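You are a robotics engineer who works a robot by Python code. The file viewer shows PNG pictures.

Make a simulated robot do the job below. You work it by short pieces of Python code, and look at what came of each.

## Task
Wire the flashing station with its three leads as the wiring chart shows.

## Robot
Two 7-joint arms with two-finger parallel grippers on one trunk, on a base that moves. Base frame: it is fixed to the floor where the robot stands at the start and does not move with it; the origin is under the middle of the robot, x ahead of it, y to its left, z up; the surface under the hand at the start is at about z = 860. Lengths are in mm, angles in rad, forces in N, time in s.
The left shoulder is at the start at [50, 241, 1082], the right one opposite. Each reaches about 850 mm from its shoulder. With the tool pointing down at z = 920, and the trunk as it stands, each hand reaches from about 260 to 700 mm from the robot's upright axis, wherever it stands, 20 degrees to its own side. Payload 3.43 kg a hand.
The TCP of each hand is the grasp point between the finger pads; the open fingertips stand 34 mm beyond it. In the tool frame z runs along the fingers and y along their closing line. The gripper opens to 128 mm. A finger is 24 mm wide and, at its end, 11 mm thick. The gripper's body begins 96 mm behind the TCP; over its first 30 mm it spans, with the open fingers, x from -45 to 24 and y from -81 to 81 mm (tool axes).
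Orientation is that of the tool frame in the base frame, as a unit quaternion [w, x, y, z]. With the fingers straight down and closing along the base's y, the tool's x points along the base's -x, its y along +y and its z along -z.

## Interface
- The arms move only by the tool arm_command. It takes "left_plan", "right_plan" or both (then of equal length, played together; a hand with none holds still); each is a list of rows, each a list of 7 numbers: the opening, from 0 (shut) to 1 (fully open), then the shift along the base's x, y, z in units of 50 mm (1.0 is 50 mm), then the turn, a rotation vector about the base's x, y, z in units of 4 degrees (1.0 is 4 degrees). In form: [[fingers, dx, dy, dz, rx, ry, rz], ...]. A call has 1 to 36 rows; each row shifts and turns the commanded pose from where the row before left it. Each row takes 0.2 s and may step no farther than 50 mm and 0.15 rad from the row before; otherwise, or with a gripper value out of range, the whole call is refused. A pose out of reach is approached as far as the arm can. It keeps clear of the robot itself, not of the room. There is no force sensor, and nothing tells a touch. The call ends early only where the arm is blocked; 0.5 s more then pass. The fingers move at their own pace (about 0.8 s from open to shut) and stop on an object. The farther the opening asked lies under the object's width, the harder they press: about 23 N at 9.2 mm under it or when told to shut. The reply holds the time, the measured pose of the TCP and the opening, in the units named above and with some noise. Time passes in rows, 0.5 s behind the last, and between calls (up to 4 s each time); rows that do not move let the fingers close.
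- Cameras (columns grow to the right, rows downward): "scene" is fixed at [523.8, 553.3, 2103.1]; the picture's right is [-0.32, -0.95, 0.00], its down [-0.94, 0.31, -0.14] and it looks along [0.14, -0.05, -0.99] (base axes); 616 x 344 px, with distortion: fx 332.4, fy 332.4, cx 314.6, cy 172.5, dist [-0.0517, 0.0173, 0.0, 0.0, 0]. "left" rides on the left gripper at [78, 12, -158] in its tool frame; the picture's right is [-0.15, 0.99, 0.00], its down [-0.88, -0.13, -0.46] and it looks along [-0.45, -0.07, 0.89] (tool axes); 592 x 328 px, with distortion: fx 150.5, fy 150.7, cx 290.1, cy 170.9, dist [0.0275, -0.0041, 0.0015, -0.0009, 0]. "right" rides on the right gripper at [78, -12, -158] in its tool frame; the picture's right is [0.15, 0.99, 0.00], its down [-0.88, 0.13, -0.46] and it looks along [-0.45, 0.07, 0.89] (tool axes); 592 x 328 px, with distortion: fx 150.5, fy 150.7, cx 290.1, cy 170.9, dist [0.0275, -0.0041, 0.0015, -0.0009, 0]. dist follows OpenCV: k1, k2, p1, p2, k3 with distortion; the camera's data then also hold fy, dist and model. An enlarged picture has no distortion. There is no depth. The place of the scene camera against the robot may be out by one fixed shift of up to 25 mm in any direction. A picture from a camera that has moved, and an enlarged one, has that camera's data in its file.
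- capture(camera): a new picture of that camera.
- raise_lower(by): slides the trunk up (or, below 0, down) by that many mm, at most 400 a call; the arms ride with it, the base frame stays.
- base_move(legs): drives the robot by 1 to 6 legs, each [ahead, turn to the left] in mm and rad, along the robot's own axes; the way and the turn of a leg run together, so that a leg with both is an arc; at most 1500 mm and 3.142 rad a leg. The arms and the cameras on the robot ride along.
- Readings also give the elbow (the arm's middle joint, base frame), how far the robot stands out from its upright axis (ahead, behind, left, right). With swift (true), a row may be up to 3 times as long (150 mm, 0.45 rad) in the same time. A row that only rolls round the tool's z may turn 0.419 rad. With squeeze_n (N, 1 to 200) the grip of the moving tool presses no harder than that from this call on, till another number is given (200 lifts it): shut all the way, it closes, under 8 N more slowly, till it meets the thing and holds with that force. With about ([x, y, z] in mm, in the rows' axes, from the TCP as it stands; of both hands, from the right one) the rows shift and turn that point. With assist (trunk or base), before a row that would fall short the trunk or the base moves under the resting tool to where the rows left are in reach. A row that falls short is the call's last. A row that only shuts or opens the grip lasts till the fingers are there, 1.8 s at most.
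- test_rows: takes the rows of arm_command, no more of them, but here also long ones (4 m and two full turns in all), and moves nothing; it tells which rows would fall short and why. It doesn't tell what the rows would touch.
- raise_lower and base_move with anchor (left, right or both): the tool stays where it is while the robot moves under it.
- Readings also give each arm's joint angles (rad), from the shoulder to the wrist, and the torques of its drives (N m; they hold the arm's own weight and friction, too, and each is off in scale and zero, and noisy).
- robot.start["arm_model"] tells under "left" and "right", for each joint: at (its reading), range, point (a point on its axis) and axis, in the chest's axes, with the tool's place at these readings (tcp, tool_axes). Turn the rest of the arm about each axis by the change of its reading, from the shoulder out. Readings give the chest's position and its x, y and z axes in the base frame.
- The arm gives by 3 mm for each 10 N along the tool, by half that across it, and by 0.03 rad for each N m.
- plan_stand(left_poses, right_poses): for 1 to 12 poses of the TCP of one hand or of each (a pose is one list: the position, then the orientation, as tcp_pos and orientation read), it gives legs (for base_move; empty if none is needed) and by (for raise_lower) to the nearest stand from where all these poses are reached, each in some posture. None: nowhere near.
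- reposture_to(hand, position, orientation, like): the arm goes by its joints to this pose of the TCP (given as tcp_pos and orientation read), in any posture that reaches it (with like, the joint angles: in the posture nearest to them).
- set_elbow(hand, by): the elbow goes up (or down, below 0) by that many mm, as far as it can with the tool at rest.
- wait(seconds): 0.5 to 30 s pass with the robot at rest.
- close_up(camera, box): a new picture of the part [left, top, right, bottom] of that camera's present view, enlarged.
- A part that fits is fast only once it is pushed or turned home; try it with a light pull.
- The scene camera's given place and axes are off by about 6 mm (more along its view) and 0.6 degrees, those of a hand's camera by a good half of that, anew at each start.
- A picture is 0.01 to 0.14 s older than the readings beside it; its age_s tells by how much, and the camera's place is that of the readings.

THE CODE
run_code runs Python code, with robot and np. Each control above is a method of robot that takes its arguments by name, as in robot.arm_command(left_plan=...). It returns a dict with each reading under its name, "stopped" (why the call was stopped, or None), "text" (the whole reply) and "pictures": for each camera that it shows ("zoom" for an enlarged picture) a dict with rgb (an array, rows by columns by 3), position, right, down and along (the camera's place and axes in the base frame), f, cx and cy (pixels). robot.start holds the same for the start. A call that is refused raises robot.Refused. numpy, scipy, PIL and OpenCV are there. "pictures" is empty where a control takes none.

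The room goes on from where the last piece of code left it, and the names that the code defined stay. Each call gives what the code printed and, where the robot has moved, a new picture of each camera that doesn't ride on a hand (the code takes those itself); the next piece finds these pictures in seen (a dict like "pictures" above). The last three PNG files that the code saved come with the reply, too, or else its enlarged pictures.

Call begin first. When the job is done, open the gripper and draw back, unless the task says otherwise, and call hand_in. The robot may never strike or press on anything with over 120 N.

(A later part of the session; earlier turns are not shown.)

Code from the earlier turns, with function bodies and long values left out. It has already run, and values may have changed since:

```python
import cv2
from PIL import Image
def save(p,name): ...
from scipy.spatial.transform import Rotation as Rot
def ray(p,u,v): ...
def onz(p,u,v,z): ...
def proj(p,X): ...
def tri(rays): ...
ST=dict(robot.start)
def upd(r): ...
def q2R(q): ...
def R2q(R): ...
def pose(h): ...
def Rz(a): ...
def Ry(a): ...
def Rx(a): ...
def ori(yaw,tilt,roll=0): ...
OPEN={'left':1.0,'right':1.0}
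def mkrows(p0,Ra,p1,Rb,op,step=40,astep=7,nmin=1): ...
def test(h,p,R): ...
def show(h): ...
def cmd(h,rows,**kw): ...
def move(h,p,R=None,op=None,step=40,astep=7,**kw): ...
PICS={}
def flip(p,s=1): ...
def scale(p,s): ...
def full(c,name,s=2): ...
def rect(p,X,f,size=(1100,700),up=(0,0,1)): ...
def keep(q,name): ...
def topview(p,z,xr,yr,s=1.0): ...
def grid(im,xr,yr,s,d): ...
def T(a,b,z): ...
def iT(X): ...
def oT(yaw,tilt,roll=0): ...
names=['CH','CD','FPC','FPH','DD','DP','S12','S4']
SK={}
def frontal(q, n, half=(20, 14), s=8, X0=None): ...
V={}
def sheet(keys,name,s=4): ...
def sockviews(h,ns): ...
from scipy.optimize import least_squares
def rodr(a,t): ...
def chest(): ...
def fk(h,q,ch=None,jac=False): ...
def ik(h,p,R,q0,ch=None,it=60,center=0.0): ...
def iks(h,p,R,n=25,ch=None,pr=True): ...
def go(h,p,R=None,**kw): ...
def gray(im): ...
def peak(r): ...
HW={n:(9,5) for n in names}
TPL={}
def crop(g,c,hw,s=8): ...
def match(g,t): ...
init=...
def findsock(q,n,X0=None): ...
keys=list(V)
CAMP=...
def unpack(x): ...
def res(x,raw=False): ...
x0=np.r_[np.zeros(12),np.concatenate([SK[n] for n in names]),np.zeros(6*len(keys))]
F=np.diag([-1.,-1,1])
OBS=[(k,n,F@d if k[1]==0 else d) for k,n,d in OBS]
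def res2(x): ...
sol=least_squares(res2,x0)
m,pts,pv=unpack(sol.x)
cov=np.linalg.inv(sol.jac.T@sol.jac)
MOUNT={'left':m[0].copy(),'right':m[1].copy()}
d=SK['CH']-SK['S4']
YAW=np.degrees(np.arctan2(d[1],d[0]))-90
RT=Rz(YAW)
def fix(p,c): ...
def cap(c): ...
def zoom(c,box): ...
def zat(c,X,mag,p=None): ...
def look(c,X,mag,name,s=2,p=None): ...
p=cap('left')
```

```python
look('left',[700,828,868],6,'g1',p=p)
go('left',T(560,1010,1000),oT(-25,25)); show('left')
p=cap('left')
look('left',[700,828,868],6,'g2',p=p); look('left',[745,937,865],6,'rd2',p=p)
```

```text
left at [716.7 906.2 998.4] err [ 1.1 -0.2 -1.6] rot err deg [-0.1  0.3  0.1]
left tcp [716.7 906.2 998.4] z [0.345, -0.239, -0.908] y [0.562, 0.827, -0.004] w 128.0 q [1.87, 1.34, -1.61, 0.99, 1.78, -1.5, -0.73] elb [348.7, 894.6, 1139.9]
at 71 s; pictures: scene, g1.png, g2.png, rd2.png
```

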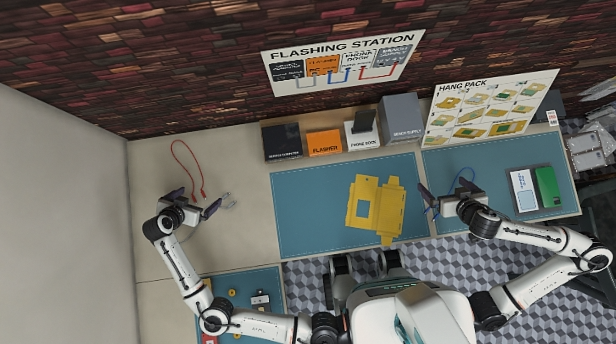

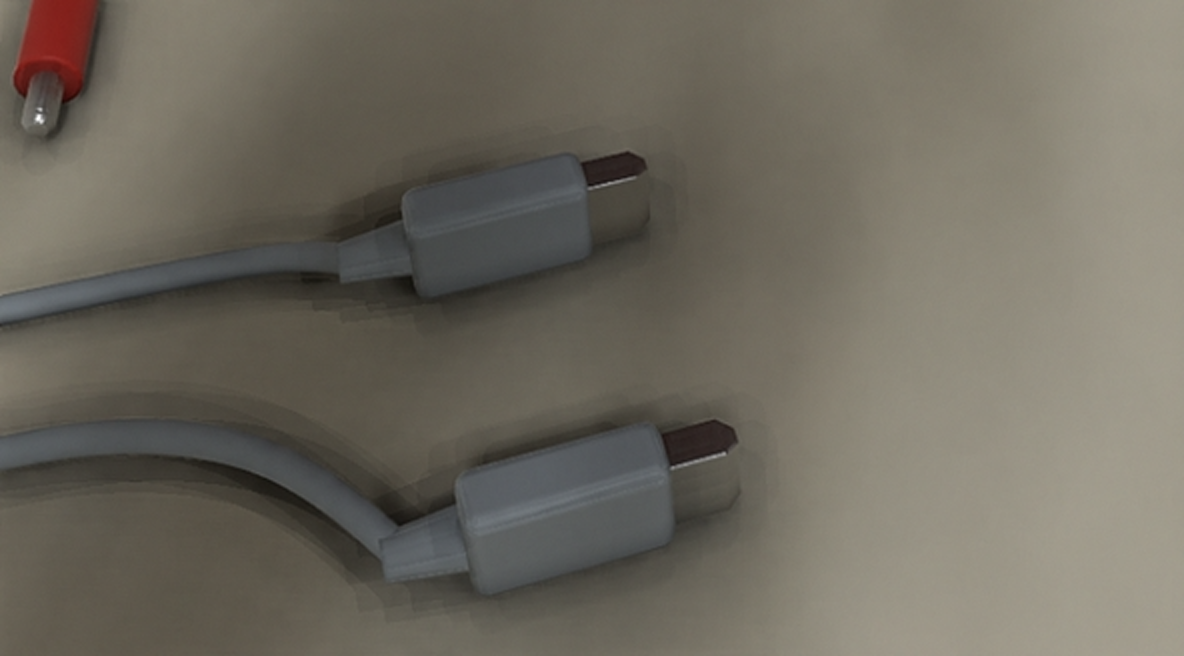

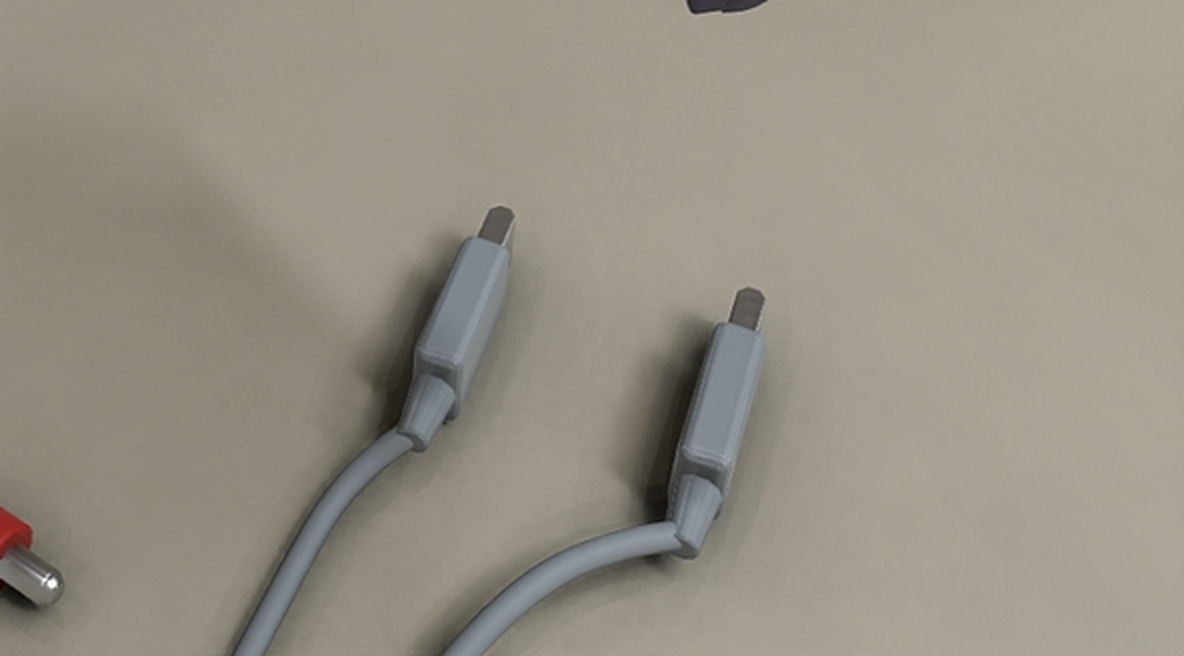

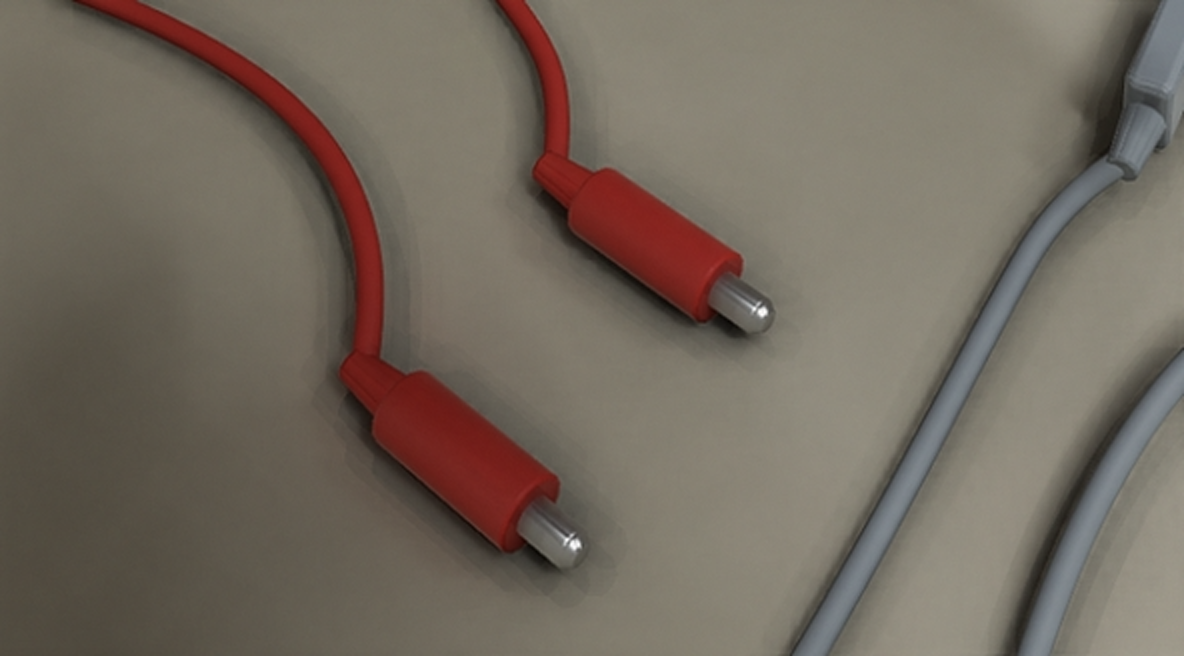

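```python
def tr2(n1,a,n2,b):
    X,e=tri([ray(PICS[n1],*a),ray(PICS[n2],*b)]); print(iT(X),e); return X
print('grey near: tip top, body front top, body rear top, tail')
tr2('g1',(738,436),'g2',(749,288)); tr2('g1',(660,441),'g2',(743,326)); tr2('g1',(462,492),'g2',(704,452)); tr2('g1',(384,560),'g2',(686,545))
print('grey far')
tr2('g1',(646,163),'g2',(501,207)); tr2('g1',(580,168),'g2',(489,241)); tr2('g1',(407,207),'g2',(438,355)); tr2('g1',(340,262),'g2',(413,438))
print('red')
tr2('rd1',(633,388),'rd2',(768,321)); tr2('rd1',(663,250),'rd2',(543,166))
tr2('rd1',(467,407),'rd2',(578,556)); tr2('rd1',(513,265),'rd2',(352,365))
```

```text
grey near: tip top, body front top, body rear top, tail
[546.3  907.82 871.84] [0.35, 0.35]
[540.78 916.41 875.49] [0.03, 0.03]
[528.71 937.91 876.06] [0.12, 0.12]
[522.6  946.63 868.48] [0.15, 0.15]
grey far
[581.3  928.05 872.08] [0.26, 0.26]
[575.69 936.22 875.2 ] [0.01, 0.01]
[563.35 957.78 876.15] [0.04, 0.04]
[558.06 966.78 868.6 ] [0.16, 0.16]
red
[ 569.99 1023.23  866.18] [0.41, 0.41]
[ 612.05 1038.68  865.36] [0.12, 0.12]
[ 557.22 1060.64  864.56] [0.2, 0.2]
[ 598.02 1075.82  865.95] [0.34, 0.34]
at 71 s; pictures: none, as the robot has not moved
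```

```python
def dirT(yaw): return RT@np.array([np.cos(np.radians(yaw)),np.sin(np.radians(yaw)),0])
def grasp_pose(C,yaw,tilt,s,zc):
    R=oT(yaw,tilt); corner=np.array(C,float)+s*dirT(yaw); corner[2]=zc
    return corner-R@np.array([12.,0,34]),R
def yawof(a,b):
    d=iT(b-a); return float(np.degrees(np.arctan2(d[1],d[0])))
def grip(h,mm,n=1,**kw):
    return cmd(h,[[mm/128,0,0,0,0,0,0]]*n,**kw)
def overlay(q,pts,name,col=(0,255,0)):
    im=q['rgb'].copy()
    for X in pts:
        u,v=proj(q,X); cv2.drawMarker(im,(int(round(u)),int(round(v))),col,cv2.MARKER_CROSS,14,1)
    Image.fromarray(im).save(name+'.png')
tip,tail=T(570,1023.2,865.5),T(612,1038.7,865.5)
C=(tip+tail)/2; yw=yawof(tip,tail); print(yw)
P,R=grasp_pose(C,yw,28,-4,861.5)
go('left',P+[0,0,45],R,op=32/128); show('left')
q=look('left',C,4,'h1'); overlay(q,[tip,tail,C],'h1')
```

```text
20.2564621745231
   left at [740.1 919.8 941.8] err [-0.3 -0.5 -0.4] rot err deg [ 0.3 -0.1  0.3]
left tcp [740.1 919.8 941.8] z [0.462, 0.096, -0.881] y [-0.196, 0.981, 0.004] w 32.7 q [1.74, 1.41, -1.66, 1.31, 1.43, -1.19, 0.3] elb [332.4, 903.5, 1124.3]
at 73 s; pictures: scene, h1.png
```

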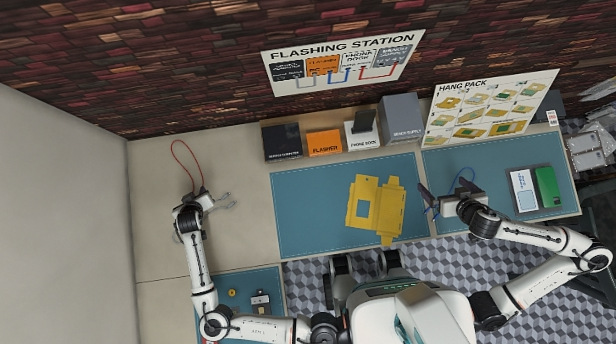

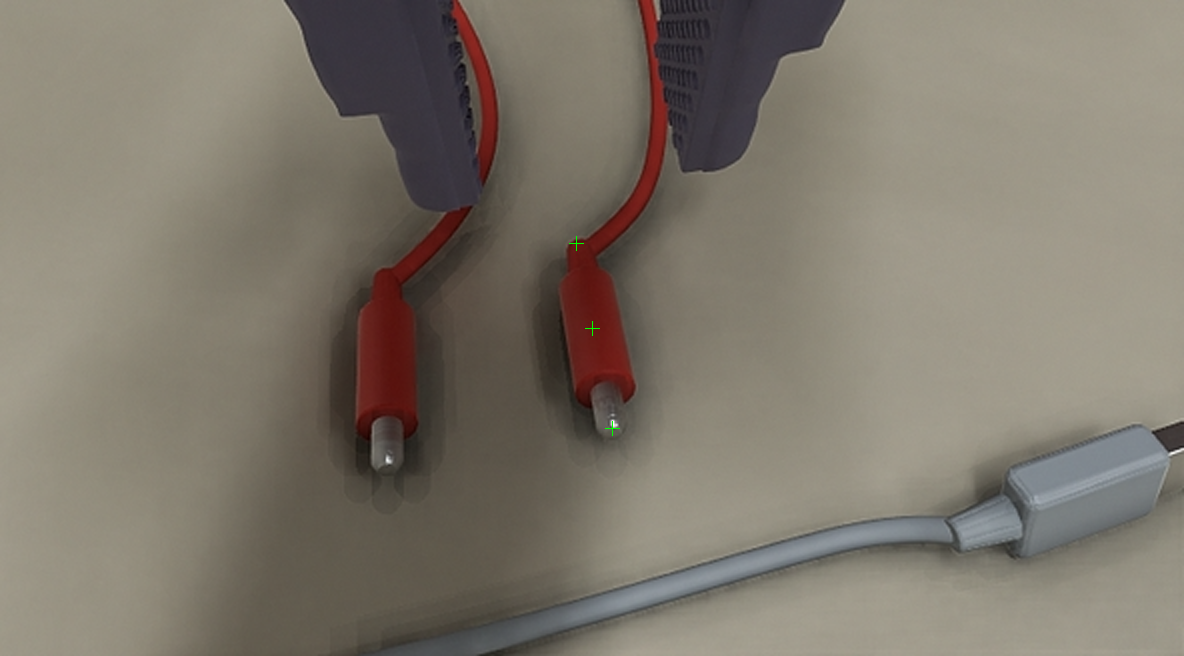

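```python
def fingers(h):
    p,R=pose(h); w=ST[h+'_gripper_width']/2
    return [p+R@np.array([x,y,34]) for x in(12,-12) for y in (w,-w)]
move('left',P+[0,0,8],R,step=20)
move('left',P,R,step=4)
grip('left',0); print(ST['left_gripper_width'], pose('left')[0]-P)
q=look('left',C,5,'h1'); overlay(q,[tip,tail]+fingers('left'),'h1')
```

```text
left at [739.5 919.8 906.1] err [-0.9 -0.5  0.9] rot err deg [ 0.3  0.  -0.4]
   left at [741.8 921.4 898.4] err [1.4 1.1 1.2] rot err deg [-0.3  0.3  0.1]
10.0 [1.39 0.9  1.05]
at 76 s; pictures: scene, h1.png
```

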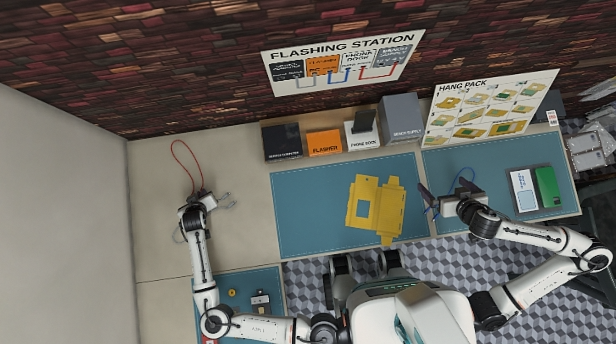

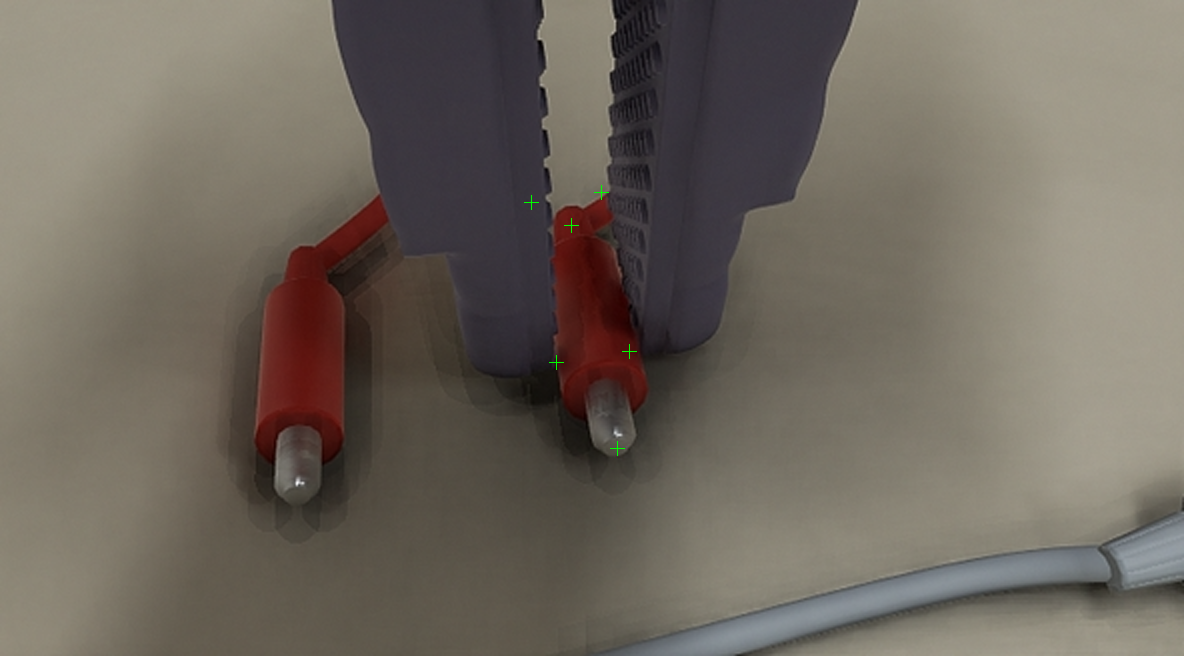

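```python
go('left',P+[0,0,60],R,step=20)
q=look('left',pose('left')[0]+R@[0,0,30],5,'h1')
print(test('left',T(590,980,1280),oT(20,45)))
go('left',T(600,1000,1150),oT(20,35),step=30)
print(ST['left_gripper_width'])
look('right',T(620,1020,980),2.5,'r1')
```

```text
left at [740.3 919.5 957.7] err [-0.1 -0.8  0.5] rot err deg [0.2 0.  0.1]
every row is in reach
   left at [ 752.4  890.4 1148.9] err [-1.1  0.3 -1.1] rot err deg [-0.2 -0.1 -0.3]
10.0
at 79 s; pictures: scene, h1.png, r1.png
```

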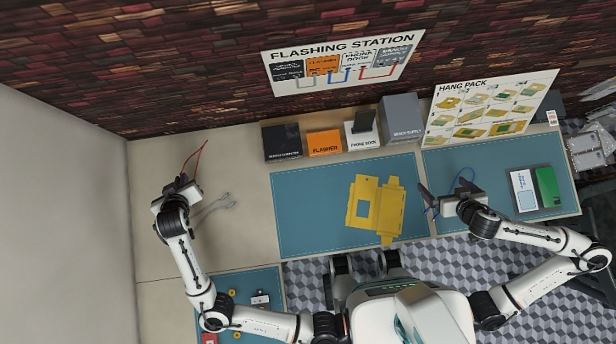

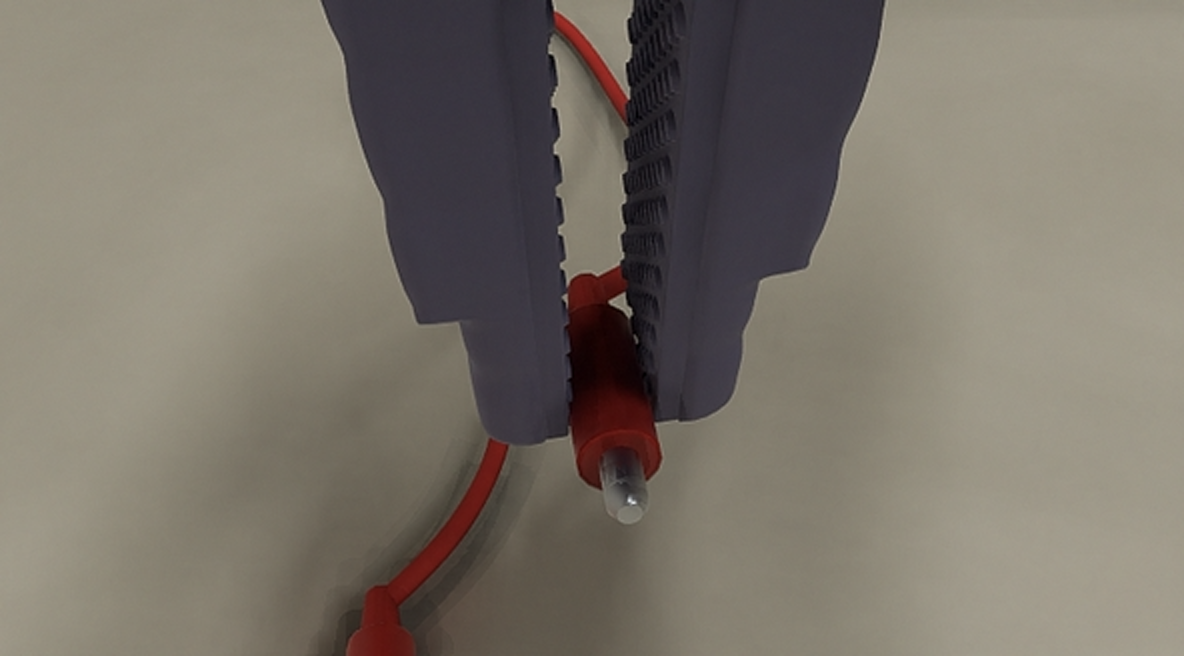

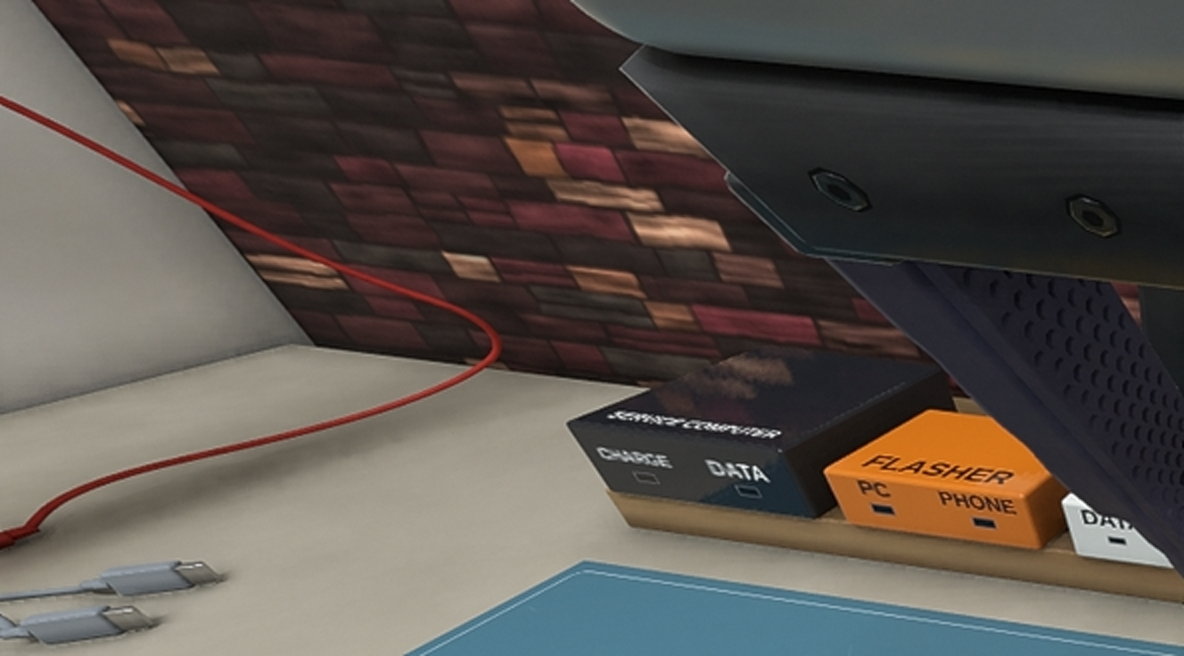

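```python
go('right',T(450,330,1080),oT(50,55))
go('left',T(590,1000,1270),oT(20,35),step=25)
print(ST['left_gripper_width'])
look('right',T(620,1020,1040),2,'r1')
```

```text
right at [ 496.8  251.  1081.1] err [-0.5 -2.1  1.1] rot err deg [-0.4 -0.2 -0.3]
   left at [ 744.1  893.2 1269.7] err [ 0.5  1.5 -0.3] rot err deg [-0.3  0.   0. ]
10.0
at 84 s; pictures: scene, r1.png
```

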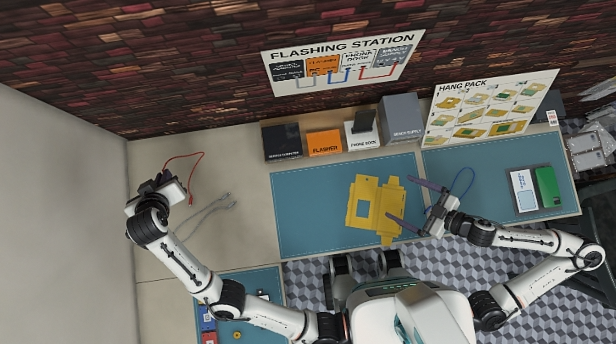

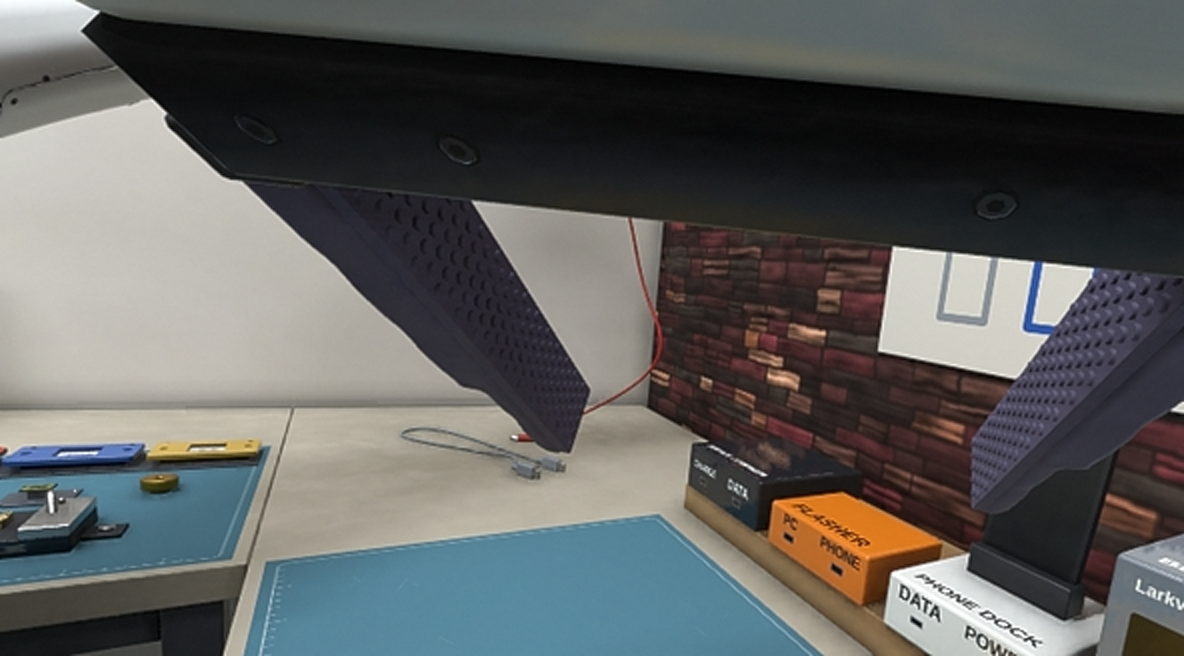

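```python
r=upd(robot.raise_lower(by=110)); print(r['stopped'],ST['chest position'],ST['trunk travel left (down, up)'])
print(iT(pose('left')[0]))
go('right',T(450,330,1180),oT(60,75))
look('right',T(620,1020,1060),2,'r1')
```

```text
None [112.4, 394.1, 1224.5] [-396.0, 5.0]
[ 590.73  999.72 1379.2 ]
   right at [ 496.7  253.2 1180. ] err [-0.6  0.1  0. ] rot err deg [ 0.1 -0.1  0.4]
at 88 s; pictures: scene, r1.png
```

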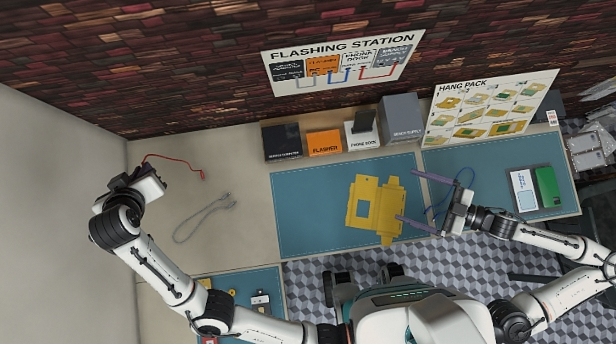

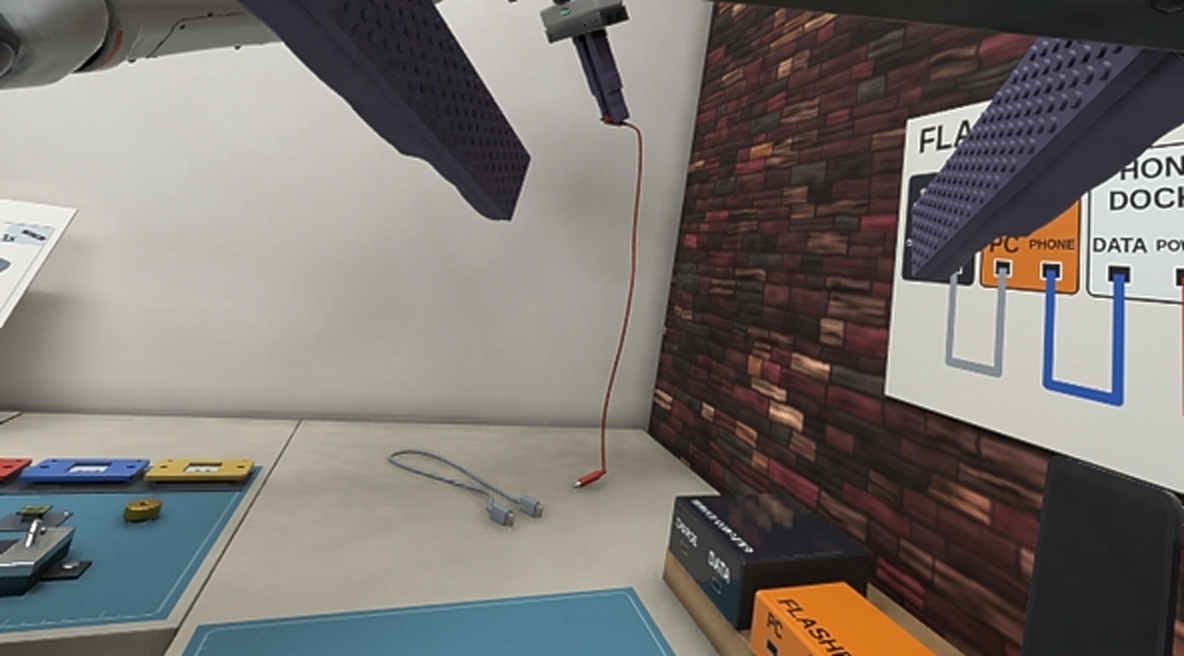

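```python
X,e=tri([ray(PICS['r1'],590,479),ray(seen['scene'],203,176)]); print(iT(X),e); show('left')
def spin(R,a): return R@Rz(-a)
def testpath(h,wps,step=45,astep=8):
    p0,Ra=pose(h); rows=[]
    for p,R in wps:
        rows+=mkrows(p0,Ra,p,R,OPEN[h],step,astep); p0,Ra=np.array(p),R
    print(len(rows),robot.test_rows(**{h+'_plan':rows[:36]})['text'])
def simpath(h,wps,ch=None,q=None):
    p0,Ra=pose(h)
    if q is None: q=np.array(ST[h+'_joint angles'])
    for p,R in wps:
        rv=Rot.from_matrix(R@Ra.T).as_rotvec(); worst=9; we=0
        for t in np.linspace(0,1,9)[1:]:
            q,e,m,el=ik(h,p0+(p-p0)*t,Rot.from_rotvec(rv*t).as_matrix()@Ra,q,ch,it=25,center=0.15); worst=min(worst,m); we=max(we,e)
        print(iT(p),np.round(q,2),'minmargin %.2f err %.1f'%(worst,we),'elbow',iT(el)); p0,Ra=np.array(p),R
    return q
W=[(T(530,960,1430),oT(20,45)),(T(530,620,1430),spin(oT(0,50),130))]
testpath('left',W)
q=simpath('left',W+[(T(520,640,1100),spin(oT(0,10),140)),(T(500,660,905),oT(140,18))])
```

```text
[ 660.29 1017.94  870.58] [1.46, 1.46]
left tcp [ 744.6  892.3 1380.2] z [0.563, 0.106, -0.82] y [-0.189, 0.982, -0.003] w 10.0 q [2.33, 0.92, -1.51, 0.69, 1.27, -1.74, 0.05] elb [398.1, 819.7, 1367.6]
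17 left hand would fall short: row 17 (row 17: joint 7 at its end (1 is at the shoulder); short by 22.0 mm and 0.122 rad; another posture of the arm reaches the last pose; with assist the robot looks for a place from which the rows are in reach)
[ 530.  960. 1430.] [ 2.52  1.12 -1.55  1.2   1.31 -1.8   0.3 ] minmargin 0.21 err 0.0 elbow [ 202.12  913.27 1349.85]
[ 530.  620. 1430.] [ 2.59  0.79 -1.63  1.69  1.66 -1.61  3.  ] minmargin 0.00 err 38.6 elbow [ 234.48  847.62 1422.11]
[ 520.  640. 1100.] [ 2.66  0.55 -2.57  1.9   2.24 -0.97  3.  ] minmargin 0.00 err 73.5 elbow [ 248.61  794.67 1456.16]
[500. 660. 905.] [ 2.02  0.37 -2.57  1.56  2.2  -1.09  3.  ] minmargin 0.00 err 76.9 elbow [ 377.53  741.57 1337.36]
at 90 s; pictures: scene
```

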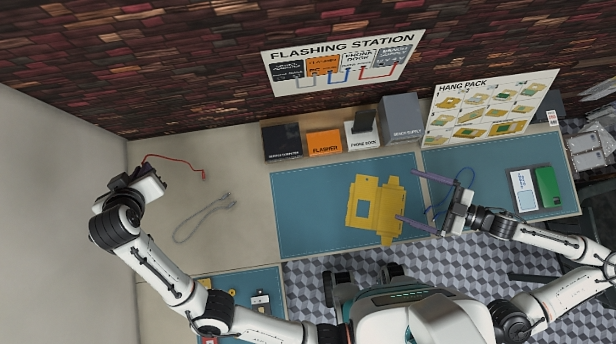

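```python
W=[(T(500,960,1440),oT(20,50)),(T(500,800,1440),spin(oT(10,55),-100)),(T(510,650,1440),spin(oT(0,55),-195))]
testpath('left',W)
q=simpath('left',W+[(T(510,650,1300),spin(oT(0,35),-195))])
c,Cm=chest(); ch=(c-[0,0,120],Cm)
q,e,m,el=ik('left',T(490,660,1100),spin(oT(0,10),-195),q,ch,center=0.15); print(q,e,m)
q,e,m,el=ik('left',T(480,680,900),oT(-195,18),q,ch,center=0.15); print(q,e,m)
```

```text
30 every row is in reach
[ 500.  960. 1440.] [ 2.53  1.21 -1.47  1.36  1.27 -1.83  0.33] minmargin 0.18 err 0.0 elbow [ 184.36  927.27 1330.36]
[ 500.  800. 1440.] [ 2.51  1.15 -1.43  1.74  1.45 -1.79 -1.06] minmargin 0.18 err 0.0 elbow [ 195.52  918.85 1342.62]
[ 510.  650. 1440.] [ 2.5   0.9  -1.45  1.8   1.56 -1.69 -2.49] minmargin 0.23 err 0.0 elbow [ 233.01  873.69 1392.61]
[ 510.  650. 1300.] [ 2.38  0.97 -1.6   1.93  1.71 -1.67 -2.42] minmargin 0.31 err 0.0 elbow [ 244.    887.14 1362.4 ]
[ 2.3   0.92 -1.76  1.79  1.95 -1.75 -2.51] 1.6077746776921858e-13 0.25436673241121754
[ 1.86  0.83 -1.92  1.63  1.91 -1.71 -2.62] 4.687428401686771e-13 0.301659378395855
at 90 s; pictures: scene
```

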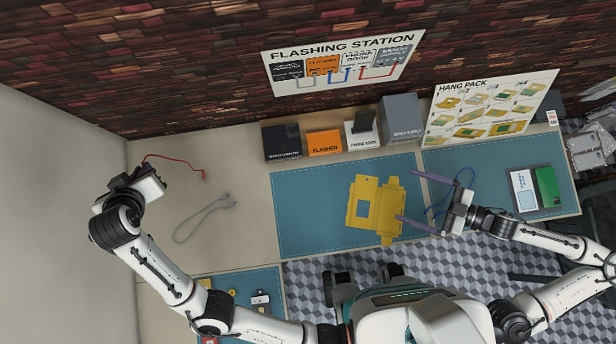

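```python
go('left',T(570,1000,1440),oT(20,42),step=20,astep=4)
for p_,R_ in W: go('left',p_,R_,step=20,astep=5)
upd(robot.wait(seconds=1.5))
print(ST['left_gripper_width'])
look('right',T(520,650,1060),1.3,'r1')
```

```text
left at [ 723.9  895.5 1439. ] err [ 0.   0.6 -1. ] rot err deg [ 0.1 -0.1  0.2]
   left at [ 647.8  864.6 1440.6] err [-0.5 -2.1  0.6] rot err deg [ 0.3 -0.1  0.1]
   left at [ 623.8  708.6 1440.5] err [ 1.3 -0.2  0.5] rot err deg [0.3 0.2 0. ]
   left at [ 608.1  560.3 1440.6] err [-0.1  1.1  0.6] rot err deg [-0.3  0.2 -0.2]
10.0
at 104 s; pictures: scene, r1.png
```

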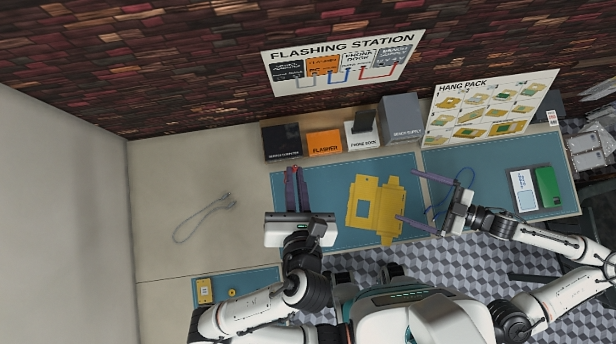

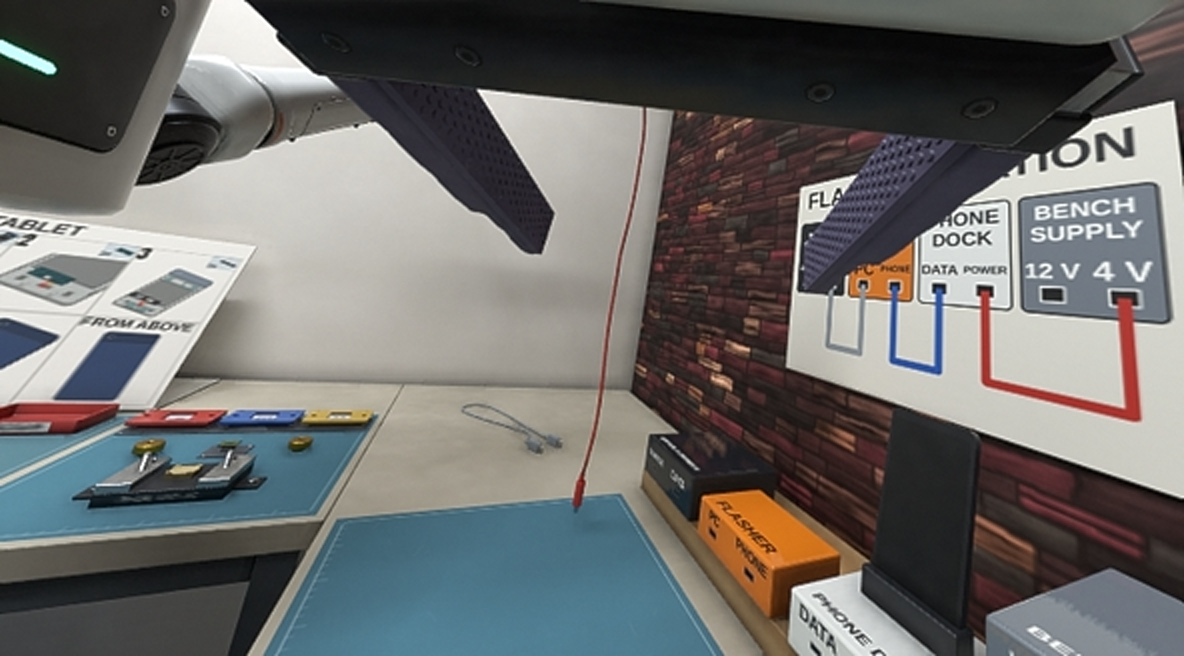

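```python
go('left',T(545,580,1440),spin(oT(0,55),-195),step=15)
upd(robot.wait(seconds=1))
go('left',T(490,600,1385),spin(oT(0,50),-195),step=12)
go('left',T(430,630,1310),spin(oT(0,40),-195),step=12)
r=upd(robot.raise_lower(by=-60))
look('right',T(520,620,960),1.6,'r1')
```

```text
left at [ 632.9  484.3 1439.7] err [ 1.5 -0.2 -0.3] rot err deg [ 0.2 -0.   0.1]
   left at [ 579.6  513.1 1384.1] err [-0.8  0.  -0.9] rot err deg [ 0.3 -0.1  0.4]
   left at [ 525.4  552.5 1311.6] err [-0.6  0.1  1.6] rot err deg [-0.2  0.1 -0.1]
at 114 s; pictures: scene, r1.png
```

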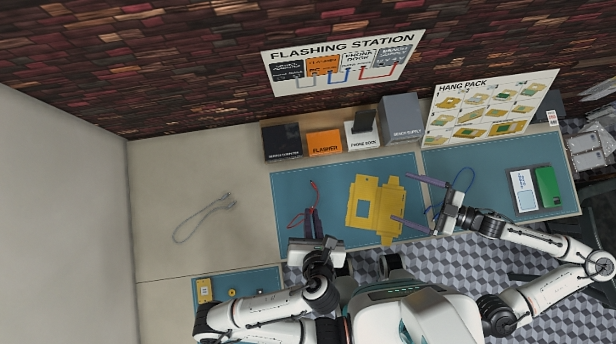

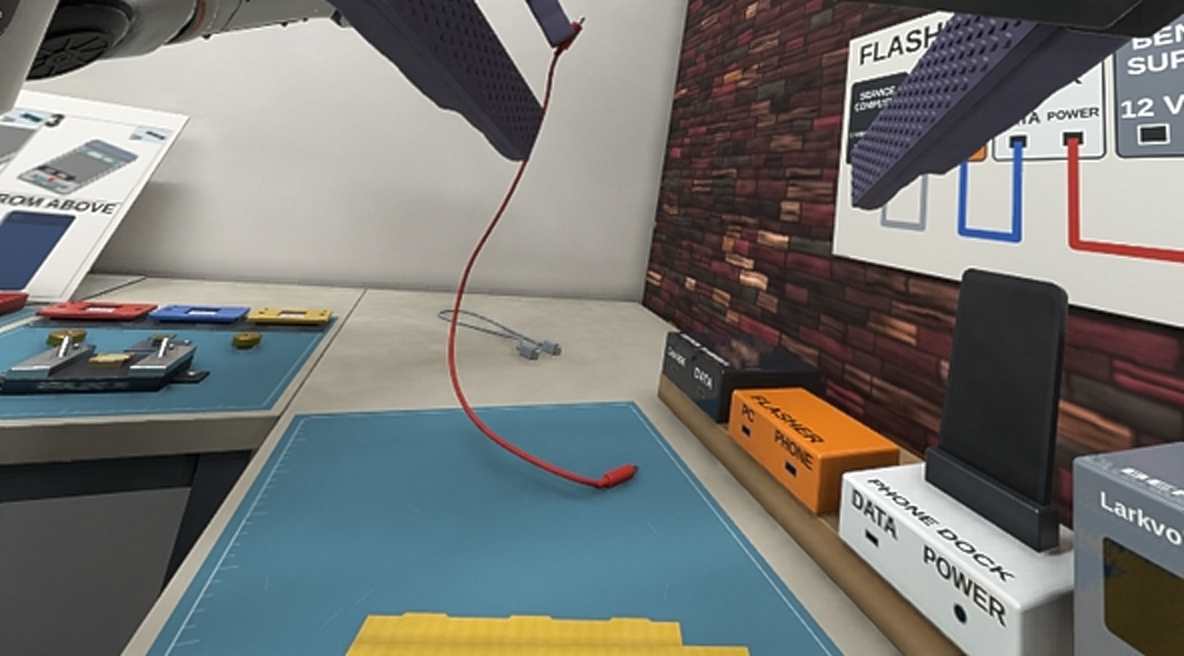

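```python
go('right',T(450,280,1180),oT(50,60))
go('left',T(460,670,1200),spin(oT(0,30),-195),step=15)
r=upd(robot.raise_lower(by=-70)); print(ST['chest position'])
go('left',T(490,690,1000),spin(oT(0,5),-195),step=15)
P,R=grasp_pose(T(490,690,866),-195,22,-4,864)
go('left',P+[0,0,30],R,step=15); show('left')
look('right',T(480,650,900),2.5,'r1')
```

```text
right at [ 490.3  202.7 1180.2] err [ 1.  -1.   0.2] rot err deg [0.1 0.1 0.2]
   left at [ 561.9  587.8 1199. ] err [-0.2  0.8 -1. ] rot err deg [-0.  -0.3 -0.1]
[112.7, 393.5, 1094.2]
   left at [593.3 603.6 999.7] err [-1.6  1.7 -0.3] rot err deg [ 0.1  0.  -0.2]
   left at [599.4 598.5 930. ] err [-0.6 -1.1 -0. ] rot err deg [ 0.2 -0.   0.1]
left tcp [599.4 598.5 930. ] z [-0.342, 0.157, -0.927] y [-0.409, -0.912, -0.004] w 10.0 q [1.85, 0.77, -1.83, 1.47, 1.94, -1.89, -2.68] elb [468.0, 776.9, 1158.7]
at 126 s; pictures: scene, r1.png
```

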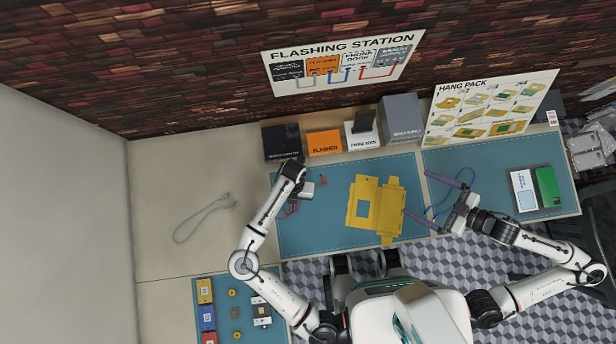

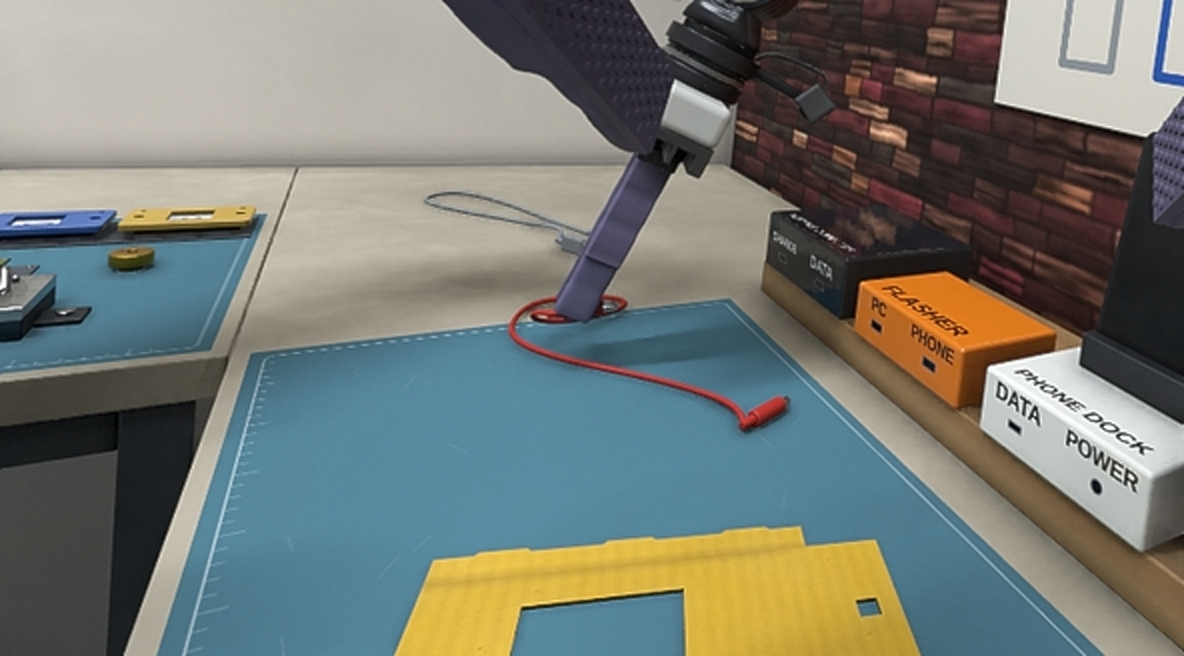

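```python
look('left',T(470,710,880),1.8,'l1')
```

```text
at 126 s; pictures: l1.png
```

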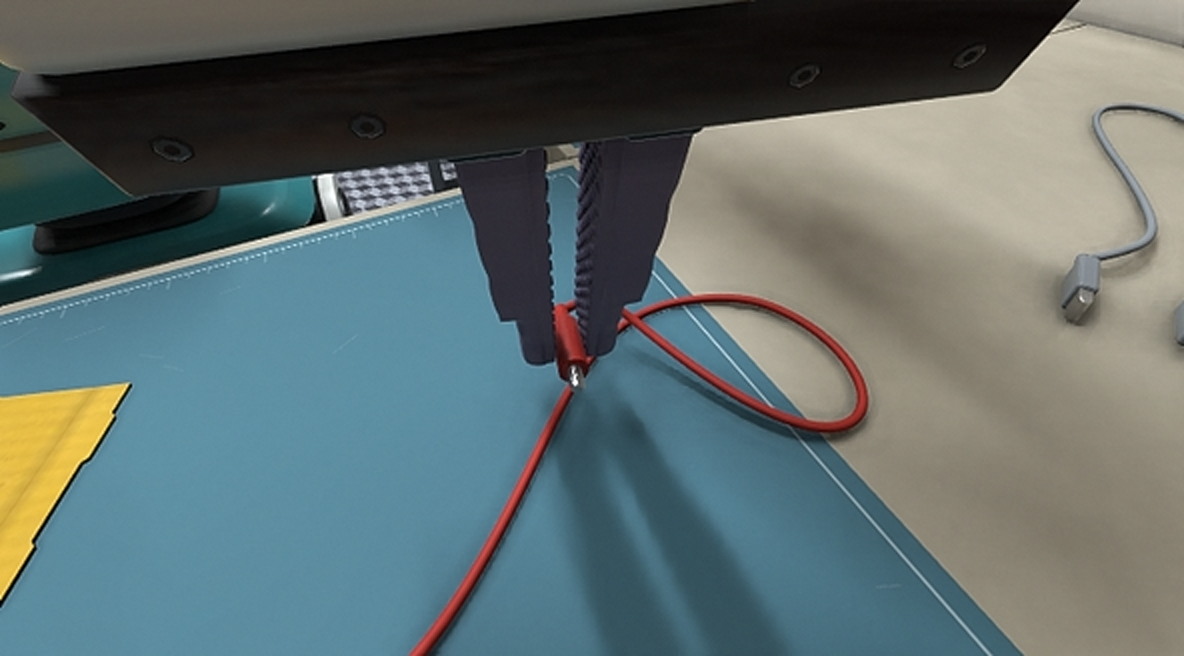

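```python
P,R=grasp_pose(T(430,600,866),-190,22,-4,864)
go('left',P+[0,0,30],R,step=15)
look('left',T(450,650,880),1.8,'l1')
```

```text
left at [527.4 521.  928.9] err [ 0.9  0.1 -1.1] rot err deg [-0.1  0.1  0.1]
at 128 s; pictures: scene, l1.png
```

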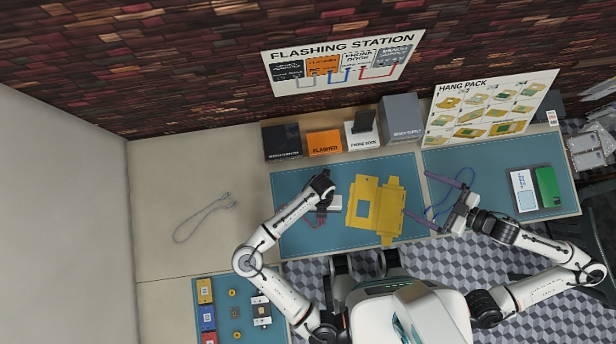

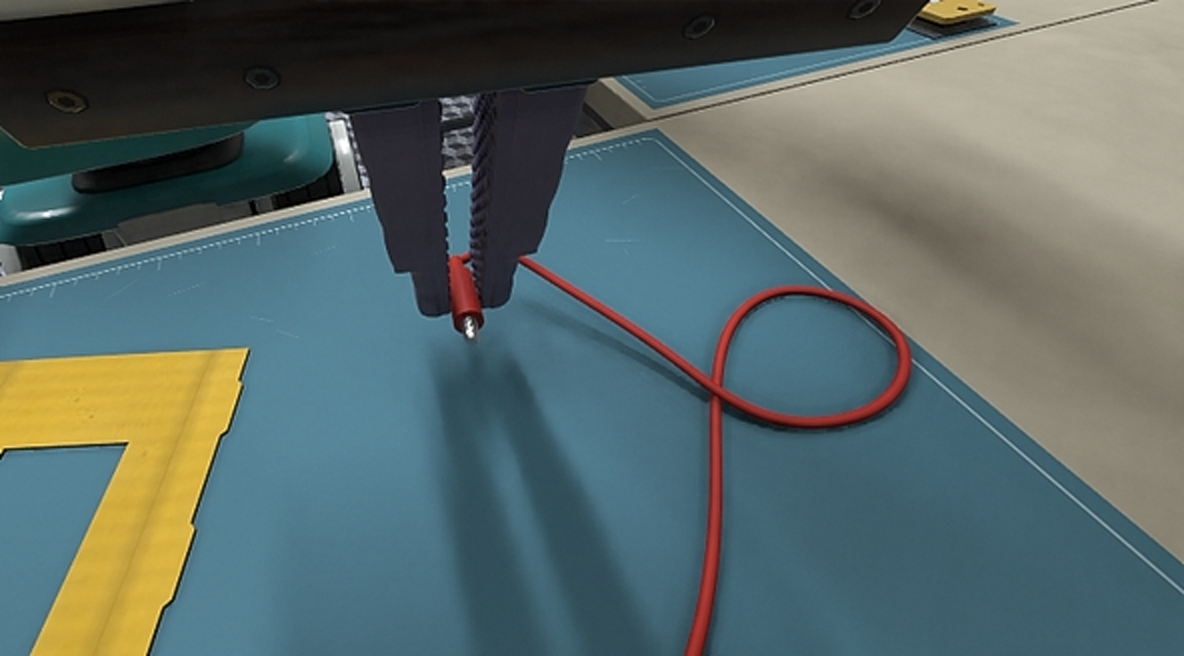

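```python
P,R=grasp_pose(T(545,690,866),-190,14,-4,864)
go('left',pose('left')[0]+[0,0,25],step=15)
go('left',P+[0,0,45],R,step=15); show('left')
look('left',T(480,690,880),1.6,'l1')
```

```text
left at [526.8 521.  954.4] err [-0.6  0.   0.5] rot err deg [-0.1  0.   0. ]
   left at [649.5 593.6 944.1] err [-0.2  0.8 -0.8] rot err deg [-0.  -0.4 -0.1]
left tcp [649.5 593.6 944.1] z [-0.222, 0.08, -0.972] y [-0.332, -0.943, -0.002] w 10.0 q [1.86, 0.74, -1.78, 1.34, 1.88, -1.82, -2.7] elb [475.2, 768.6, 1160.4]
at 131 s; pictures: scene, l1.png
```

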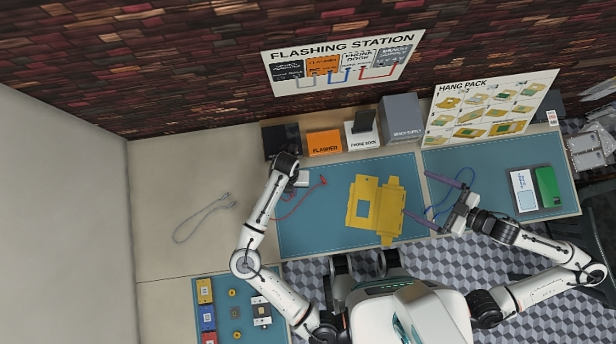

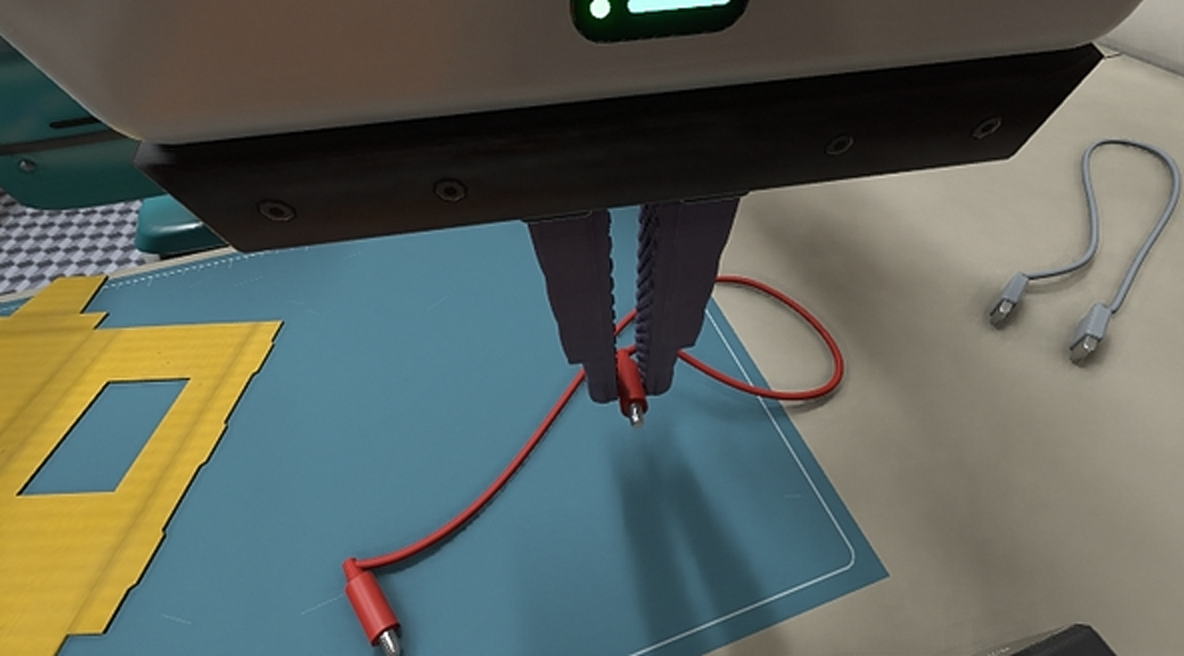

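```python
move('left',P+[0,0,1],R,step=10)
grip('left',28)
move('left',P+[0,0,90],R,step=25)
go('left',T(500,660,1010),oT(-95,0),astep=8)
go('left',T(520,630,990),oT(0,15),astep=8,op=60/128); show('left')
look('left',T(530,650,865),2,'l1')
```

```text
left at [650.1 592.5 901.3] err [ 0.4 -0.3  0.4] rot err deg [-0. -0.  0.]
   left at [650.9 593.8 991.4] err [1.2 1.  1.5] rot err deg [-0.   0.1 -0.1]
   left at [ 599.9  570.  1007.8] err [-0.  -0.7 -2.2] rot err deg [-0.2  0.1  0.2]
   left at [613.  537.2 989.6] err [-1.8 -0.6 -0.4] rot err deg [0.2 0.1 0. ]
left tcp [613.  537.2 989.6] z [0.254, -0.038, -0.967] y [0.161, 0.987, 0.003] w 59.7 q [2.28, 0.88, -2.04, 1.95, 1.79, -1.38, 1.01] elb [415.4, 809.8, 1229.0]
at 141 s; pictures: scene, l1.png
```

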